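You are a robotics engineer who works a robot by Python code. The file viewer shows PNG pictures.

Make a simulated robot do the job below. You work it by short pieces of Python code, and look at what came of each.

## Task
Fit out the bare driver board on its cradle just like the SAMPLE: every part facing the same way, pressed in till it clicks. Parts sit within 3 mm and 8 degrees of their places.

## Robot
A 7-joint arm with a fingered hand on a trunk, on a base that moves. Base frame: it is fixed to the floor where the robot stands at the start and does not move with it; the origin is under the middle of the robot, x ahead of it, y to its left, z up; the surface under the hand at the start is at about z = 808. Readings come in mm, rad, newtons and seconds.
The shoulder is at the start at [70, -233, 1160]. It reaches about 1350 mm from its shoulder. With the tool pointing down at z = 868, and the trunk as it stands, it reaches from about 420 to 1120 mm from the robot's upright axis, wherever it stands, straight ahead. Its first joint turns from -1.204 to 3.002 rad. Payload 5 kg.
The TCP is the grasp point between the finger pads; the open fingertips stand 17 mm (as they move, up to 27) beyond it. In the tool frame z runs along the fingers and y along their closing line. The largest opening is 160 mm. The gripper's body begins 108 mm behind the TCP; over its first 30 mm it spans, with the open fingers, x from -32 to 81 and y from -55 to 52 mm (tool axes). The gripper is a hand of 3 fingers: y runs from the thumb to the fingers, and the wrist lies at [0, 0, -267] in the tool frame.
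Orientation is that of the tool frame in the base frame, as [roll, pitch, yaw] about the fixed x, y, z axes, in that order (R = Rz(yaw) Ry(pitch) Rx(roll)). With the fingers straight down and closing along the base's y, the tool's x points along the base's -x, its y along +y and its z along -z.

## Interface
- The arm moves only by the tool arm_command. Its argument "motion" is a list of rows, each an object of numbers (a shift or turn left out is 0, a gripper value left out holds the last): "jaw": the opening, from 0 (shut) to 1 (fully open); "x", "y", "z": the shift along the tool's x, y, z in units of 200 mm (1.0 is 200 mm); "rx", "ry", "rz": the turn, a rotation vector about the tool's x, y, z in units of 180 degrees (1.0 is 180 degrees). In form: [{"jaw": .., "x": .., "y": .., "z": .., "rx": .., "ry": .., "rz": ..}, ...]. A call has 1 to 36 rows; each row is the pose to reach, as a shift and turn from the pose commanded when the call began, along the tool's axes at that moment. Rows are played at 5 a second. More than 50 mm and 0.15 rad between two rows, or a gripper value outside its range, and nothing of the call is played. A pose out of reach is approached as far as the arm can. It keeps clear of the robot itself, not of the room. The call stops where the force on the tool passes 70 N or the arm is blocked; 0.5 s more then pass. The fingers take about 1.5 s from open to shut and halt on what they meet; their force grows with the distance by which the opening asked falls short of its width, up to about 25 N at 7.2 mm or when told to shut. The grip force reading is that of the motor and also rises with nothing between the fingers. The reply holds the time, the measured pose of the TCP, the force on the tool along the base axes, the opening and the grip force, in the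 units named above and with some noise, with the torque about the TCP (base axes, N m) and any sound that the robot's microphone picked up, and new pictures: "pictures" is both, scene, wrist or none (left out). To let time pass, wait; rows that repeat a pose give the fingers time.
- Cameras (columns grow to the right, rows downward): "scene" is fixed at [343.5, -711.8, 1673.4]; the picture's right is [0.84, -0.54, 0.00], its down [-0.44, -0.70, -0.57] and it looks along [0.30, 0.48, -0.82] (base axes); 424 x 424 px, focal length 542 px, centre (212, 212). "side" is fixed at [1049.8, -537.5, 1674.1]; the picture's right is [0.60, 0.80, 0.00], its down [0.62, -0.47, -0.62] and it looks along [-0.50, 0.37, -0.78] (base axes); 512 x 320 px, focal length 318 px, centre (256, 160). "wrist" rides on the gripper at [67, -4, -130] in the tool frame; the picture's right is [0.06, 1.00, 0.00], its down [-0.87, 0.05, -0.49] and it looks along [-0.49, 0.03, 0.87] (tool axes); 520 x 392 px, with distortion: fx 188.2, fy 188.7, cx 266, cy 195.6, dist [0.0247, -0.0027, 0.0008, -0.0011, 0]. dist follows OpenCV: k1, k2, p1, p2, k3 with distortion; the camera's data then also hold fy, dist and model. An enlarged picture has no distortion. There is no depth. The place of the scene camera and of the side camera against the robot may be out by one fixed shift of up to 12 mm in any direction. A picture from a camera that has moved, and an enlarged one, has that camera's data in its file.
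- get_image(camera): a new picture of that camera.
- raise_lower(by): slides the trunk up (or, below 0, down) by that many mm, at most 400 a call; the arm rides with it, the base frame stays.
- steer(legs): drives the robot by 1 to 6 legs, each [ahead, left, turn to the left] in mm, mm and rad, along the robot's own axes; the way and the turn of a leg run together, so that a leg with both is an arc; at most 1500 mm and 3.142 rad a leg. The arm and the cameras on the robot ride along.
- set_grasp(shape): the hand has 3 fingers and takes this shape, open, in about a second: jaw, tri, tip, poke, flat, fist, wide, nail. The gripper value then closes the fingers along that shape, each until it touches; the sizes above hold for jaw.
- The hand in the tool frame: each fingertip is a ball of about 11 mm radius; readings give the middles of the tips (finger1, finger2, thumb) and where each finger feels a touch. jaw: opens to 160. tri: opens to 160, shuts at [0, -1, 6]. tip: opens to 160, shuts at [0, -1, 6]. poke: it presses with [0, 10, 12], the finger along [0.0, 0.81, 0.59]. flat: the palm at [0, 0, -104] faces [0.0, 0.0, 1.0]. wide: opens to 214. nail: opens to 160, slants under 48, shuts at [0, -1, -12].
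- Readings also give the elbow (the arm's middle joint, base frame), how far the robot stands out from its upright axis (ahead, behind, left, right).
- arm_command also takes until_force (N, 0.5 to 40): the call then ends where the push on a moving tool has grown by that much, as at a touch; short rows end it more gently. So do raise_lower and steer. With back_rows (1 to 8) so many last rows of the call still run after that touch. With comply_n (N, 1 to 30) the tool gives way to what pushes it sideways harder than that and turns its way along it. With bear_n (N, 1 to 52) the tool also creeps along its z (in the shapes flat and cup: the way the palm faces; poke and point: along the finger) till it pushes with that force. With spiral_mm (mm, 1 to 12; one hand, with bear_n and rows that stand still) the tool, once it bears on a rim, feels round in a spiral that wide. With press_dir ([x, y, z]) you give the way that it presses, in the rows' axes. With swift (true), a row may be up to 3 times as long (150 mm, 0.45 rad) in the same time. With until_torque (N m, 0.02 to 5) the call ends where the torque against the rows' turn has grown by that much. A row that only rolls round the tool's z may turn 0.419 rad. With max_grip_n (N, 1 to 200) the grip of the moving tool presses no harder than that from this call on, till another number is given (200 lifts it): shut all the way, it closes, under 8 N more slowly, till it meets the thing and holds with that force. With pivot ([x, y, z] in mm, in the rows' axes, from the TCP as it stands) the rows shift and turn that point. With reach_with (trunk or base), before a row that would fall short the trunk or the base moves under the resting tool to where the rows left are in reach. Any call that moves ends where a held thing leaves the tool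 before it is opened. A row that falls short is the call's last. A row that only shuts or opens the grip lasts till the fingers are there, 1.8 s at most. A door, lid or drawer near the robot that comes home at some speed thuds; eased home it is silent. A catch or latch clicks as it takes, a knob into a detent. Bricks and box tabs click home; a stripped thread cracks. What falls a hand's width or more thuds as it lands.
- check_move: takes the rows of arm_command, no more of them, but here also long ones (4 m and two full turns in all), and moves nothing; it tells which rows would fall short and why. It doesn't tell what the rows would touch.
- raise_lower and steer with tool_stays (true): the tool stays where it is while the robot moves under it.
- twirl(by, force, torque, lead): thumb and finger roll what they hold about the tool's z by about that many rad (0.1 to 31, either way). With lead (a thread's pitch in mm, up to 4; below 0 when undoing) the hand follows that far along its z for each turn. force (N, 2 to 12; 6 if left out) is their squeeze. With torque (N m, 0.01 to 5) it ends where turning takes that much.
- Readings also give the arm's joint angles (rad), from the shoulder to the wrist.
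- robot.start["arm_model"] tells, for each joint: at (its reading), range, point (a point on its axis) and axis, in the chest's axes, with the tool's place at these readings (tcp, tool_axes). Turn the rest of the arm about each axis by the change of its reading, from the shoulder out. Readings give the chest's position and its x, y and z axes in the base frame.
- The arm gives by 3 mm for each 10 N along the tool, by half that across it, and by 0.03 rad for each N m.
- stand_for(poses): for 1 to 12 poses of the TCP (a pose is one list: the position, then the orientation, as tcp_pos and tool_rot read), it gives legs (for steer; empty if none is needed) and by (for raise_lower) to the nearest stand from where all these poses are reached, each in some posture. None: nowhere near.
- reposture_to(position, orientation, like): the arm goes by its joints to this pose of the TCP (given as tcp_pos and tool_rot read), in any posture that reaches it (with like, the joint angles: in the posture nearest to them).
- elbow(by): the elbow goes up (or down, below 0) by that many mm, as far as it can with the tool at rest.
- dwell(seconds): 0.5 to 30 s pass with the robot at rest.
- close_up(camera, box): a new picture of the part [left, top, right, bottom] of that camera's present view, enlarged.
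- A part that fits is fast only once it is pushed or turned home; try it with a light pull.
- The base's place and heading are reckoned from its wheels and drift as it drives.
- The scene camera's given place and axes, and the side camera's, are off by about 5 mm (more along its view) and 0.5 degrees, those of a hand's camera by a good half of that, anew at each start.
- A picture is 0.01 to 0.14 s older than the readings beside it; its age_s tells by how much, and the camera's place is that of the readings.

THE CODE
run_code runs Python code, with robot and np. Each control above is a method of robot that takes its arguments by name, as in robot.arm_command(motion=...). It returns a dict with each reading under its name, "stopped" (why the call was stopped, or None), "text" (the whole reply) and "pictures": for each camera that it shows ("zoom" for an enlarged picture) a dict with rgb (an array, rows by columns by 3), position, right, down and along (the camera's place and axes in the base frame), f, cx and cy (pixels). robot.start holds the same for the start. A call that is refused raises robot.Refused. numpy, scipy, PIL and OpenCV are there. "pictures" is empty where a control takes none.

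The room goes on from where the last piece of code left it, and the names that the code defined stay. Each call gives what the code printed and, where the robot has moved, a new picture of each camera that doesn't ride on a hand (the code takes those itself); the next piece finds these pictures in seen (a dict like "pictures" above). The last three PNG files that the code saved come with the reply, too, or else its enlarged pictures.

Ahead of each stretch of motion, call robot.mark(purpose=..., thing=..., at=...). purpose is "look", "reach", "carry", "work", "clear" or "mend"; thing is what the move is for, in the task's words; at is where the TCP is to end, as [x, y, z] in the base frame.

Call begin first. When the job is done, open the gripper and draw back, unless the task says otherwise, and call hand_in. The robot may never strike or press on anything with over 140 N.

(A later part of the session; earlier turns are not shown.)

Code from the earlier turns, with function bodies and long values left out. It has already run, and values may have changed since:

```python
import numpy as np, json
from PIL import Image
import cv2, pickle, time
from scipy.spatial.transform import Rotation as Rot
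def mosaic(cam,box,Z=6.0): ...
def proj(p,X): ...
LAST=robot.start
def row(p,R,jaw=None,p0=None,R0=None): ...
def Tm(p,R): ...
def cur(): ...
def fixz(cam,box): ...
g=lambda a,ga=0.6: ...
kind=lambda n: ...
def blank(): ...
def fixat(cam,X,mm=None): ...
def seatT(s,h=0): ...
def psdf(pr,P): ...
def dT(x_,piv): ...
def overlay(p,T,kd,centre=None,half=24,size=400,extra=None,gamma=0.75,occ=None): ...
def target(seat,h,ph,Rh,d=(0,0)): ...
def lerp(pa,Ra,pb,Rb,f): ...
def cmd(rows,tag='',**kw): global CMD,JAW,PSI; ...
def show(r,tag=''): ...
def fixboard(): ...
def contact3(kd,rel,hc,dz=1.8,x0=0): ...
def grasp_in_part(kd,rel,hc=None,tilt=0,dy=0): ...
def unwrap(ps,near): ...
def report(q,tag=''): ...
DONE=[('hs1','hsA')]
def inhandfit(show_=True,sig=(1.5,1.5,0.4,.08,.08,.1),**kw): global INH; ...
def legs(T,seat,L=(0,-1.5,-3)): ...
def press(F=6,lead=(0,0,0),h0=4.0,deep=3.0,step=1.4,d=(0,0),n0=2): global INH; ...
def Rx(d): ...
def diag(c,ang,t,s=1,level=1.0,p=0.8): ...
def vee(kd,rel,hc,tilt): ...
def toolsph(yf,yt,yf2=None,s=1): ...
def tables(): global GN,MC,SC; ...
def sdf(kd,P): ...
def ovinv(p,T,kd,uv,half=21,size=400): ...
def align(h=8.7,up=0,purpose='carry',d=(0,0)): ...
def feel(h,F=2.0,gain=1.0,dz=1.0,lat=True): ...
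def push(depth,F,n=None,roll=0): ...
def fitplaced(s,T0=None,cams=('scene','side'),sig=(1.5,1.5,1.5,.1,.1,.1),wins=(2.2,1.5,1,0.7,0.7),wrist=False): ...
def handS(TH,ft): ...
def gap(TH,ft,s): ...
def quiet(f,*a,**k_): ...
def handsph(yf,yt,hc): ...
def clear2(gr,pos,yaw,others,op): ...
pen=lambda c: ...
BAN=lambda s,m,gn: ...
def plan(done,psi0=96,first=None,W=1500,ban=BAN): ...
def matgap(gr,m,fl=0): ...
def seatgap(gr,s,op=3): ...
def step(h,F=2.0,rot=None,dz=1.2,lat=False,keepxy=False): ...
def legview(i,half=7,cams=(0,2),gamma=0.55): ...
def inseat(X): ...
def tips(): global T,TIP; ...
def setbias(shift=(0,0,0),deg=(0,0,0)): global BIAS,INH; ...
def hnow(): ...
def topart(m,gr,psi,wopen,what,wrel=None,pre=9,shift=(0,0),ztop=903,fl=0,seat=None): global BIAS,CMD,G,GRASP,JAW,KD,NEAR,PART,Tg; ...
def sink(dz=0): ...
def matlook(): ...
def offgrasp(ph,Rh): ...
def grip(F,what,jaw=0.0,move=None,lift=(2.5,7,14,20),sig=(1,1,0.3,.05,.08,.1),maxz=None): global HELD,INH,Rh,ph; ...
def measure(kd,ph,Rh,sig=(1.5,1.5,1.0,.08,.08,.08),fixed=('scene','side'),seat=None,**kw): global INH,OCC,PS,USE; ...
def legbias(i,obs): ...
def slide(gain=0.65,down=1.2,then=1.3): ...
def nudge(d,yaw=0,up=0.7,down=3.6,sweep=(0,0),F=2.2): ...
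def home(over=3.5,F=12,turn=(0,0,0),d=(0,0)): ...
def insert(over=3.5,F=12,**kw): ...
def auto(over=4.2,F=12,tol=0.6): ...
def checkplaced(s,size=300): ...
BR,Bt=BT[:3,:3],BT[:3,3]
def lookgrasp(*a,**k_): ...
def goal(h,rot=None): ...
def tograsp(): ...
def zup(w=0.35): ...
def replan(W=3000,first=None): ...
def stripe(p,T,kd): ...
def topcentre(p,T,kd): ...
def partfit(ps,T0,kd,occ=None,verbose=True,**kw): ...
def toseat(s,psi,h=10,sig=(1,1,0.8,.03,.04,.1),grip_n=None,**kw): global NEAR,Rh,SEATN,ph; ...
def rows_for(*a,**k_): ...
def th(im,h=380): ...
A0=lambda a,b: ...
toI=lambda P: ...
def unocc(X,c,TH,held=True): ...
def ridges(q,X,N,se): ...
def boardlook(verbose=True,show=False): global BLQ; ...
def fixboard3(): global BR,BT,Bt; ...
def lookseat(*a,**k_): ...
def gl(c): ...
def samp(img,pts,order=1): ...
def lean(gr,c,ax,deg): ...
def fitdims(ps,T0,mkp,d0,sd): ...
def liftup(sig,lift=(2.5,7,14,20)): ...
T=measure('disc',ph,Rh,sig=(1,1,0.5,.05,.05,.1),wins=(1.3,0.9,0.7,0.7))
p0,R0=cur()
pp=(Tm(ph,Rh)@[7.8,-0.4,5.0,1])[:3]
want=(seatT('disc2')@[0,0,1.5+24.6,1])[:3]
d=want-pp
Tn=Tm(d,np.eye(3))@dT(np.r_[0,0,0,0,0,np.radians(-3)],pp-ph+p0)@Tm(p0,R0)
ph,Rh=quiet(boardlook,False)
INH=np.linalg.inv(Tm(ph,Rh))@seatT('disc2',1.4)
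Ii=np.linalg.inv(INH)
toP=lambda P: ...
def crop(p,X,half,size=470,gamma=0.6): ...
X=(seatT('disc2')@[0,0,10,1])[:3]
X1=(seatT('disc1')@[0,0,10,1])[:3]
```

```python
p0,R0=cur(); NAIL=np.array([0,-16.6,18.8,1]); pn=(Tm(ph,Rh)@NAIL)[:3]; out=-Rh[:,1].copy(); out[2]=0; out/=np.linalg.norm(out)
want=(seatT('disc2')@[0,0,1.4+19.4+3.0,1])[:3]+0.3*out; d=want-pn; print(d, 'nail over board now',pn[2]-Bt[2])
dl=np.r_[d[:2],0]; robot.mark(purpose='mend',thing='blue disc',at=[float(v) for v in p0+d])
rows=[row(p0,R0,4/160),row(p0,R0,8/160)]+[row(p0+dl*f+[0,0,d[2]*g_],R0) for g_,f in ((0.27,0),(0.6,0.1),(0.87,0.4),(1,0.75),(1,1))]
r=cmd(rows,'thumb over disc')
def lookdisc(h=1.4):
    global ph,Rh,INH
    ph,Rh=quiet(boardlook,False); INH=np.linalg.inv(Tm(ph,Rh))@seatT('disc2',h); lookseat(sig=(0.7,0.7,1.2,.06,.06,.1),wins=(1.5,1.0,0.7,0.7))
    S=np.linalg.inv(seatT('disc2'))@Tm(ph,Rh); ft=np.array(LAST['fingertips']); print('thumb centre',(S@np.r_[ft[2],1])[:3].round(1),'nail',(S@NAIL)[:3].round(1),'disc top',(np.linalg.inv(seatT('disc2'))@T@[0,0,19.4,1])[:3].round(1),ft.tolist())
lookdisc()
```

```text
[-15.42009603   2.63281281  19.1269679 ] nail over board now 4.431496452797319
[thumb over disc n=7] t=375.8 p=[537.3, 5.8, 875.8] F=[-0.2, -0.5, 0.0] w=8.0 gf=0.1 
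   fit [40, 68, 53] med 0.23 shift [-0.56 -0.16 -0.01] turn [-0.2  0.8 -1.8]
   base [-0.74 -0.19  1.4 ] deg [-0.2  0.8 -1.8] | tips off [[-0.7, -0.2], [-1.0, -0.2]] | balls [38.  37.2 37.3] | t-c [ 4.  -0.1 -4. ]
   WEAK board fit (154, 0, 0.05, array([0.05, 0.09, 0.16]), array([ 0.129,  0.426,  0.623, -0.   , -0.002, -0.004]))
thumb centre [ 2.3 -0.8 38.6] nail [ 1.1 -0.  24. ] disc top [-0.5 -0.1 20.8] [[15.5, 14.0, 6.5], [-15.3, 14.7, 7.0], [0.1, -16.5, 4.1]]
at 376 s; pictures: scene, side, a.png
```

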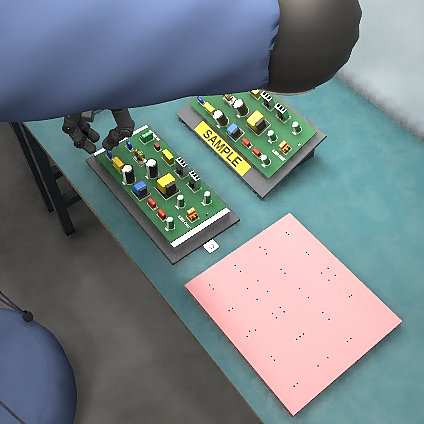

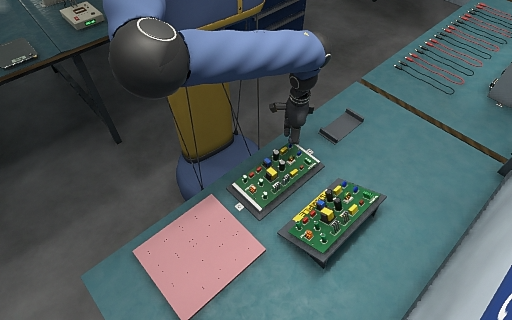

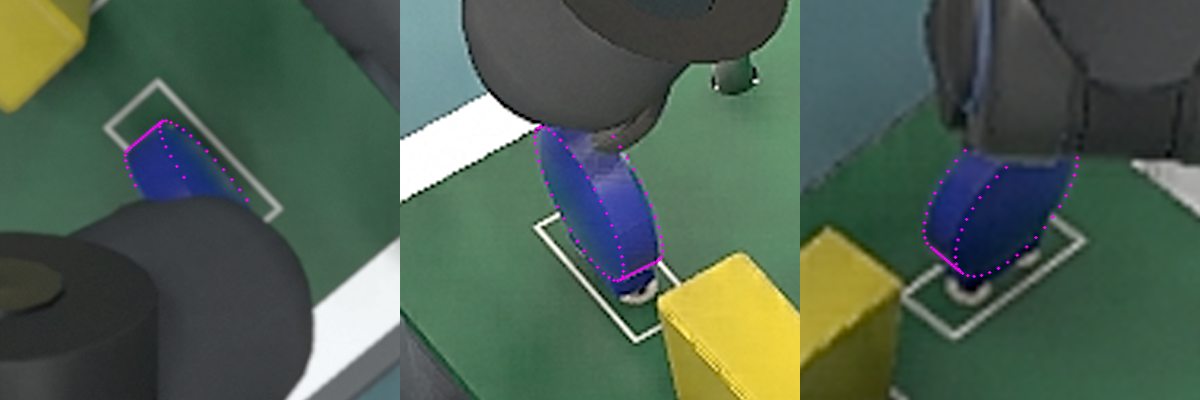

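```python
TH=Tm(ph,Rh); pts={(255,0,255):[(T@[0,y_,10.5+np.sqrt(8.9**2-y_**2),1])[:3] for y_ in(-3,0,3)],(255,255,0):[(TH@[x_,-16.6,18.8,1])[:3] for x_ in(-6,0,6)],(0,255,255):[(TH@[0,-15.5,4.2,1])[:3]-[0,0,11.7]]}
X=(T@[0,0,21,1])[:3]; ims=[]
for j in (1,2):
    p=PS[j]; im=crop(p,X,16,size=640,gamma=0.5).copy(); uv=proj(p,X); sc=320/(p['f']*16/((X-p['position'])@p['along']))
    for col,P in pts.items():
        for q_ in (proj(p,np.array(P))-uv)*sc+319.5: cv2.circle(im,(int(q_[0]),int(q_[1])),3,col,-1,cv2.LINE_AA)
    ims.append(im)
Image.fromarray(np.hstack(ims)).save('a.png')
```

```text
at 376 s; pictures: a.png
```

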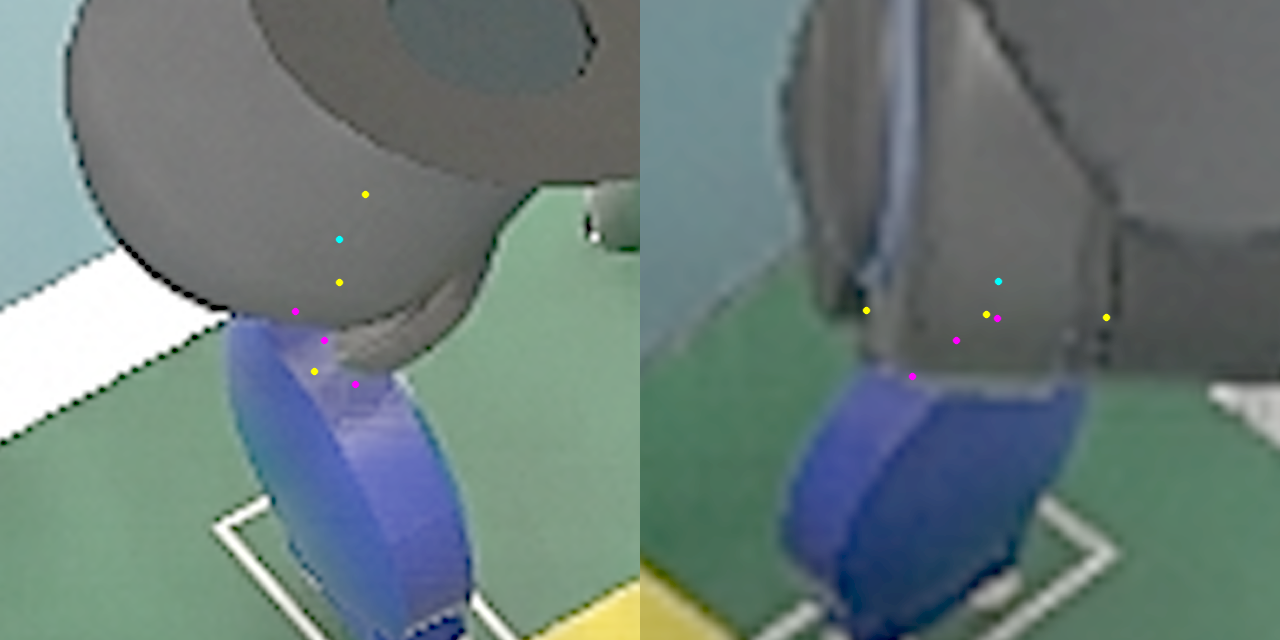

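```python
p0,R0=cur(); dl=BR@[-2.0,0.5,0]; robot.mark(purpose='work',thing='blue disc',at=[float(v) for v in p0+dl-[0,0,4.6]])
rows=[row(p0+dl*min(1,(i+1)/1.5)-[0,0,z_],R0) for i,z_ in enumerate((1.0,2.2,3.4,4.6,5.7,6.8,7.9,9.0))]
r=cmd(rows,'thumb press',until_force=7); lookdisc(0.5)
```

```text
[thumb press n=8] t=377.9 p=[532.9, 5.2, 872.6] F=[1.5, -0.7, 3.1] w=6.7 gf=0.0 touch: [-, -, [-1.7, -17.8, 19.6]] | heard: snap | stopped in row 8: the force on the tool changed by as much as was asked; th
   fit [32, 54, 50] med 0.22 shift [-0.51 -0.05 -0.27] turn [-0.1 -0.6 -0.4]
   base [-0.38 -0.06  0.21] deg [-0.1 -0.6 -0.4] | tips off [[-0.3, -0.1], [-0.3, -0.1]] | balls [35.6 34.3 34.2] | t-c [ 4.  -0.6 -2.6]
   WEAK board fit (142, 0, 0.05, array([0.05, 0.09, 0.17]), array([ 2.445e+00,  7.920e-01, -4.460e-01, -2.000e-03, -2.000e-03,
       -4.000e-03]))
thumb centre [ 0.2 -0.9 34.4] nail [-1.  -0.1 19.8] disc top [-0.6 -0.  19.6] [[15.5, 14.0, 6.5], [-15.3, 14.7, 7.0], [0.1, -16.5, 4.1]]
at 378 s; pictures: scene, side, a.png
```

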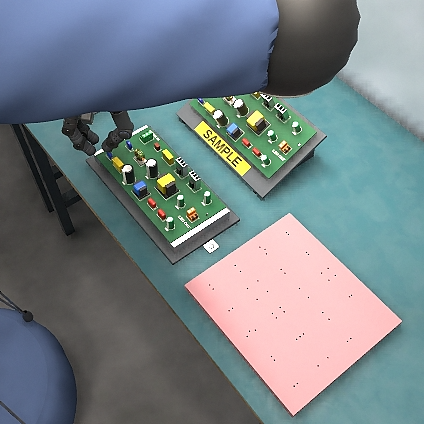

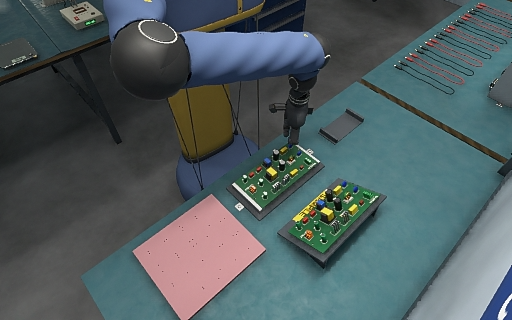

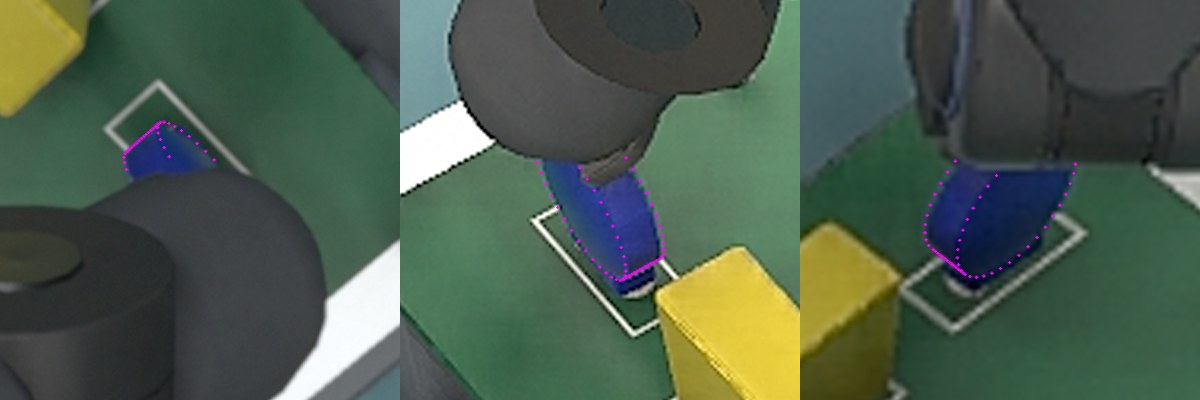

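```python
DONE.append(('disc2','discB')); p0,R0=cur(); tg=p0+[-45,35,150]
robot.mark(purpose='clear',thing='driver board',at=[float(v) for v in tg])
path=[(0,0,3),(0,0,10),(0,0,24),(-3,2,46),(-12,9,74),(-24,19,102),(-35,27,126),(-42,33,142),(-45,35,150)]
jw=[None,None,None,0.12,0.25,0.4,0.5,0.55,0.55]
rows=[row(p0+np.array(d_,float),R0,j_) if j_ else row(p0+np.array(d_,float),R0) for d_,j_ in zip(path,jw)]
print(robot.check_move(motion=rows)['text'][:120]); r=cmd(rows,'draw back'); blank()
```

```text
every row is in reach
fingertips at the last pose, as now bent (base frame): [[468.0, 37.0, 1017.0], [486.0, 62.0, 1016.
[draw back n=9] t=380.7 p=[488.3, 40.4, 1021.4] F=[0.1, 0.6, -0.1] w=87.6 gf=0.2
at 381 s; pictures: scene, side, z.png
```

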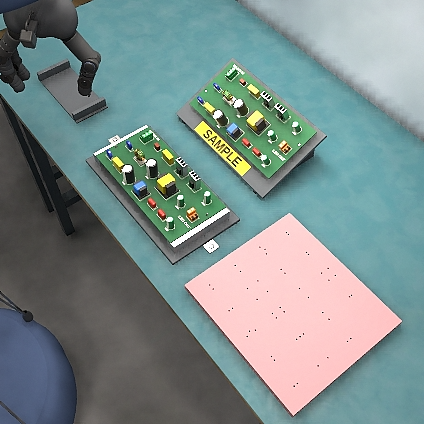

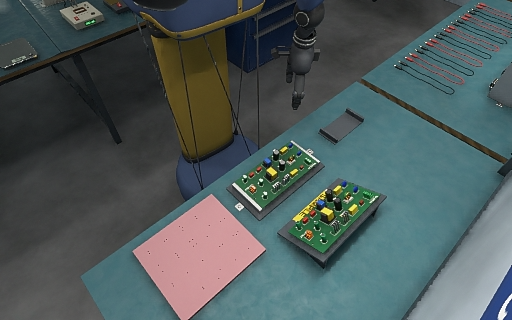

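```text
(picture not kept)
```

```python
print(fixboard3(), len(DONE))
MSs=fixz('scene',[80,55,335,270]); MDs=fixz('side',[220,130,395,275])
for s,m in DONE:
    S=seatT(s); ps=[fixat(c,S[:3,3]+[0,0,10]) for c in('scene','side')]
    T_=partfit(ps,S,kind(s),None,sig=(1,1,1,.04,.04,.12),wins=(1.3,0.9,0.7,0.7),verbose=False); E=np.linalg.inv(S)@T_
    print(f'{s:7s} off',np.round(E[:3,3],1),'deg',np.round(np.degrees(Rot.from_matrix(E[:3,:3]).as_rotvec()),1))
Image.fromarray(MSs['rgb']).save('a.png'); Image.fromarray(g(MDs['rgb'],0.75)).resize((1400,1160),Image.LANCZOS).save('b.png')
```

```text
([485, 526], array([ 0.39, -0.16,  0.01]), 0.06) 19
hs1     off [ 0.1 -0.1 -0.3] deg [-0.4 -0.  -0.5]
disc1   off [ 0.  -0.2  0.2] deg [-0.   0.3 -0.9]
green   off [-0.1  0.2 -1. ] deg [-0.5  0.7  0.8]
red2    off [-0.   0.  -0.2] deg [-0.1 -0.  -1.6]
red1    off [-0.   0.  -0.2] deg [-0.2  0.1  1.2]
trafoB  off [ 0.1 -0.1 -0.3] deg [-0.1  0.1 -1.5]
sm2     off [ 0.1 -0.4 -0.3] deg [-1.2 -0.2 -0.5]
hs2     off [ 0.1 -0.1 -0.2] deg [-0.5  0.1 -1.6]
fuse    off [ 0.2 -0.  -0.3] deg [-0.4 -0.4 -3.5]
trafoY  off [-0.2  0.  -0.9] deg [-0.5  0.3  0.2]
yel1    off [ 0.2  0.5 -0.4] deg [ 1.3 -0.5 -2.3]
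big1    off [ 0.1 -0.5 -0.2] deg [-1.1 -0.1 -0.2]
toroid  off [0.1 0.3 0.1] deg [ 1.  -0.2 -0.3]
big2    off [ 0.  -0.5 -0.2] deg [-1.1 -0.1 -1.5]
yel2    off [ 0.2  0.4 -0.3] deg [ 0.9 -0.5  0.4]
orange  off [-0.  -0.1 -0.9] deg [-1.2 -0.1 -1.4]
sm1     off [-0.  -0.4 -0.3] deg [-1.3  0.   1. ]
sm3     off [ 0.1 -0.4 -0.3] deg [-1.2 -0.4 -1. ]
disc2   off [-0.1 -0.2  0.2] deg [-0.   0.7 -1.3]
at 381 s; pictures: a.png, b.png
```

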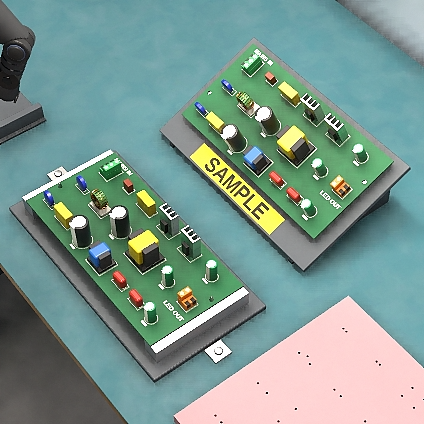

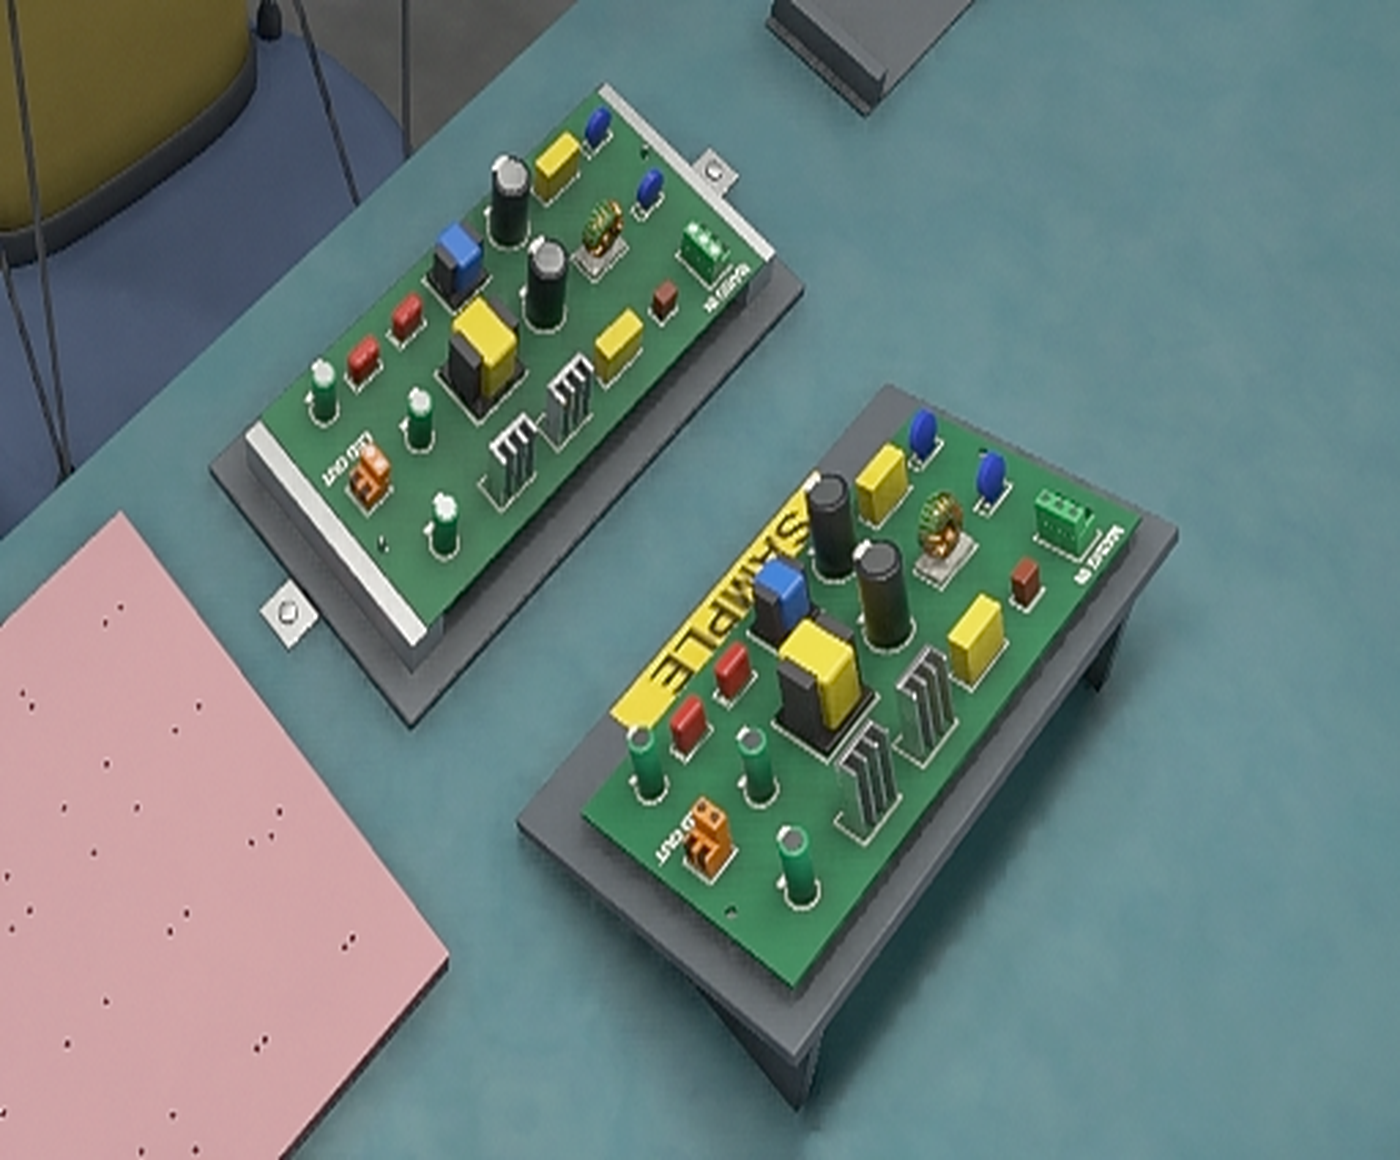

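```python
A_=mosaic('scene',[88,120,240,256]); B_=mosaic('scene',[186,56,326,186])
H_=max(A_['rgb'].shape[0],B_['rgb'].shape[0]); pad=lambda im:np.pad(im,((0,H_-im.shape[0]),(0,0),(0,0)))
Image.fromarray(np.hstack([pad(A_['rgb']),pad(B_['rgb'])])).save('a.png')
A_=mosaic('side',[226,138,326,216]); B_=mosaic('side',[286,176,386,258]); H_=max(A_['rgb'].shape[0],B_['rgb'].shape[0])
im=g(np.hstack([pad(A_['rgb']),pad(B_['rgb'])]),0.7); Image.fromarray(cv2.resize(im,None,fx=1.4,fy=1.4,interpolation=cv2.INTER_CUBIC)).save('b.png')
W_=robot.get_image(camera='wrist')['pictures']['wrist']; Image.fromarray(g(W_['rgb'],0.75)).save('c.png')
```

```text
at 381 s; pictures: a.png, b.png, c.png
```

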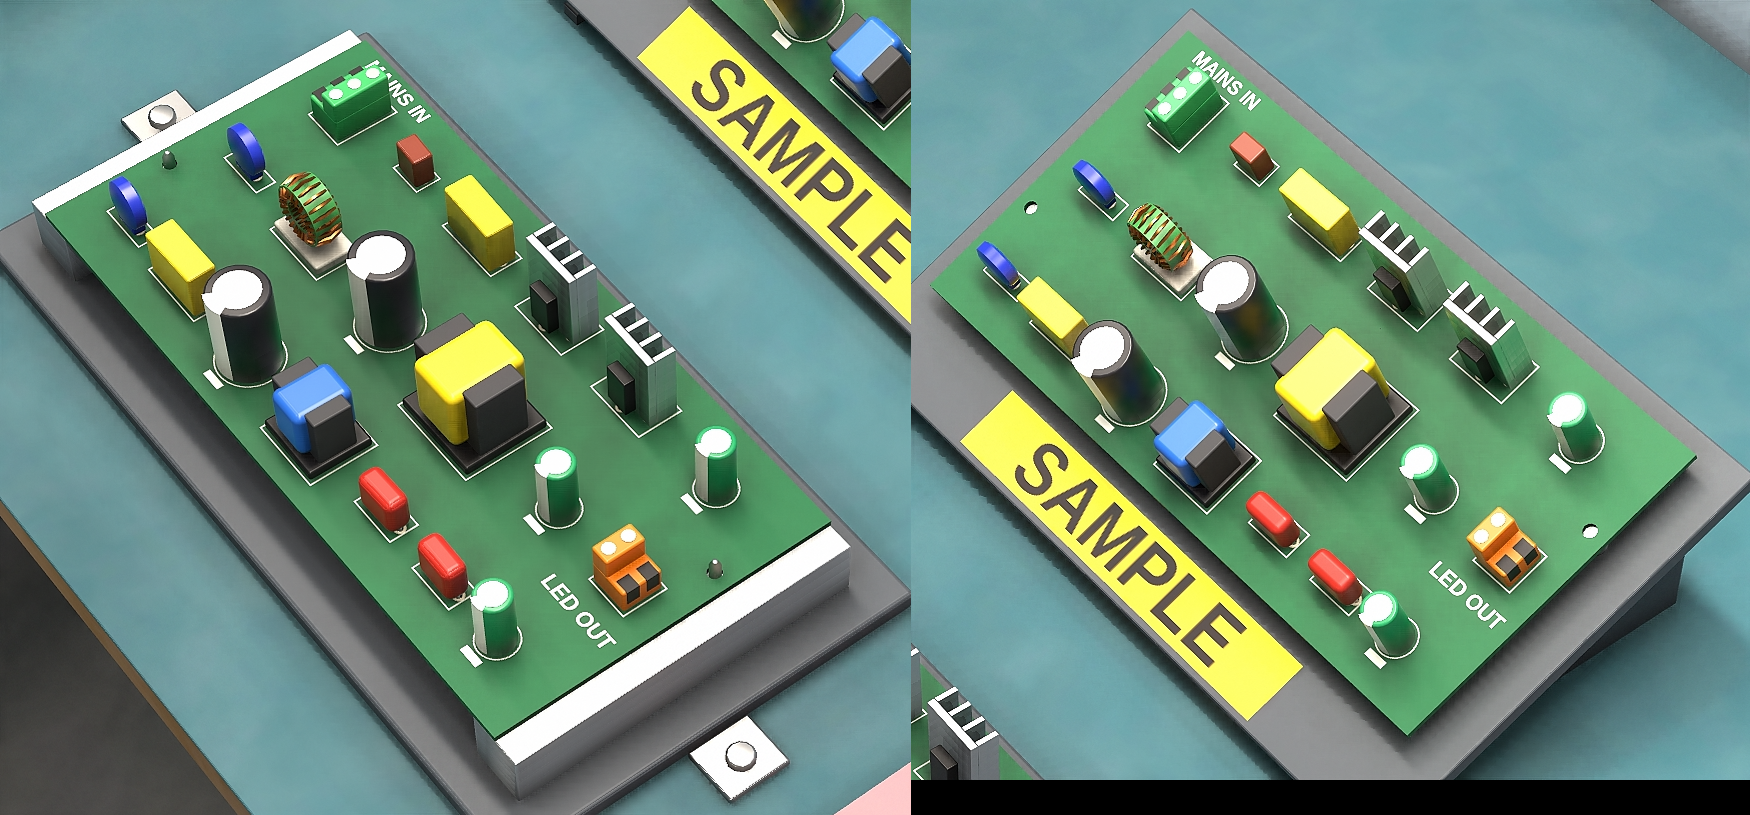

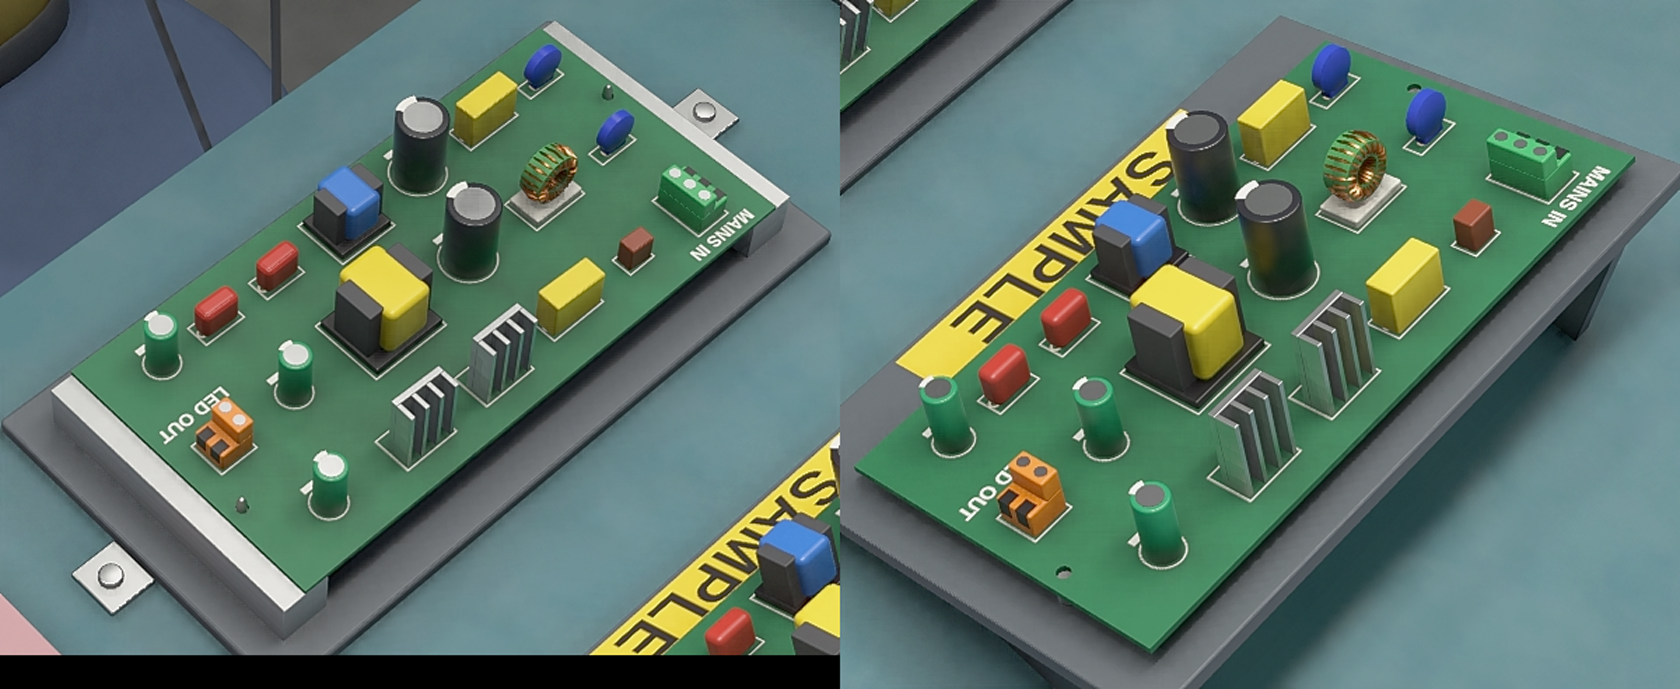

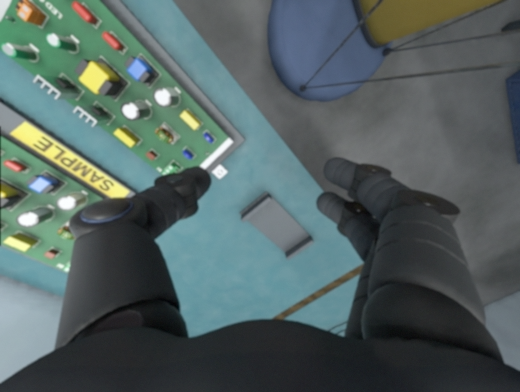

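Request:
hand_in()

```text
Handed in.
```

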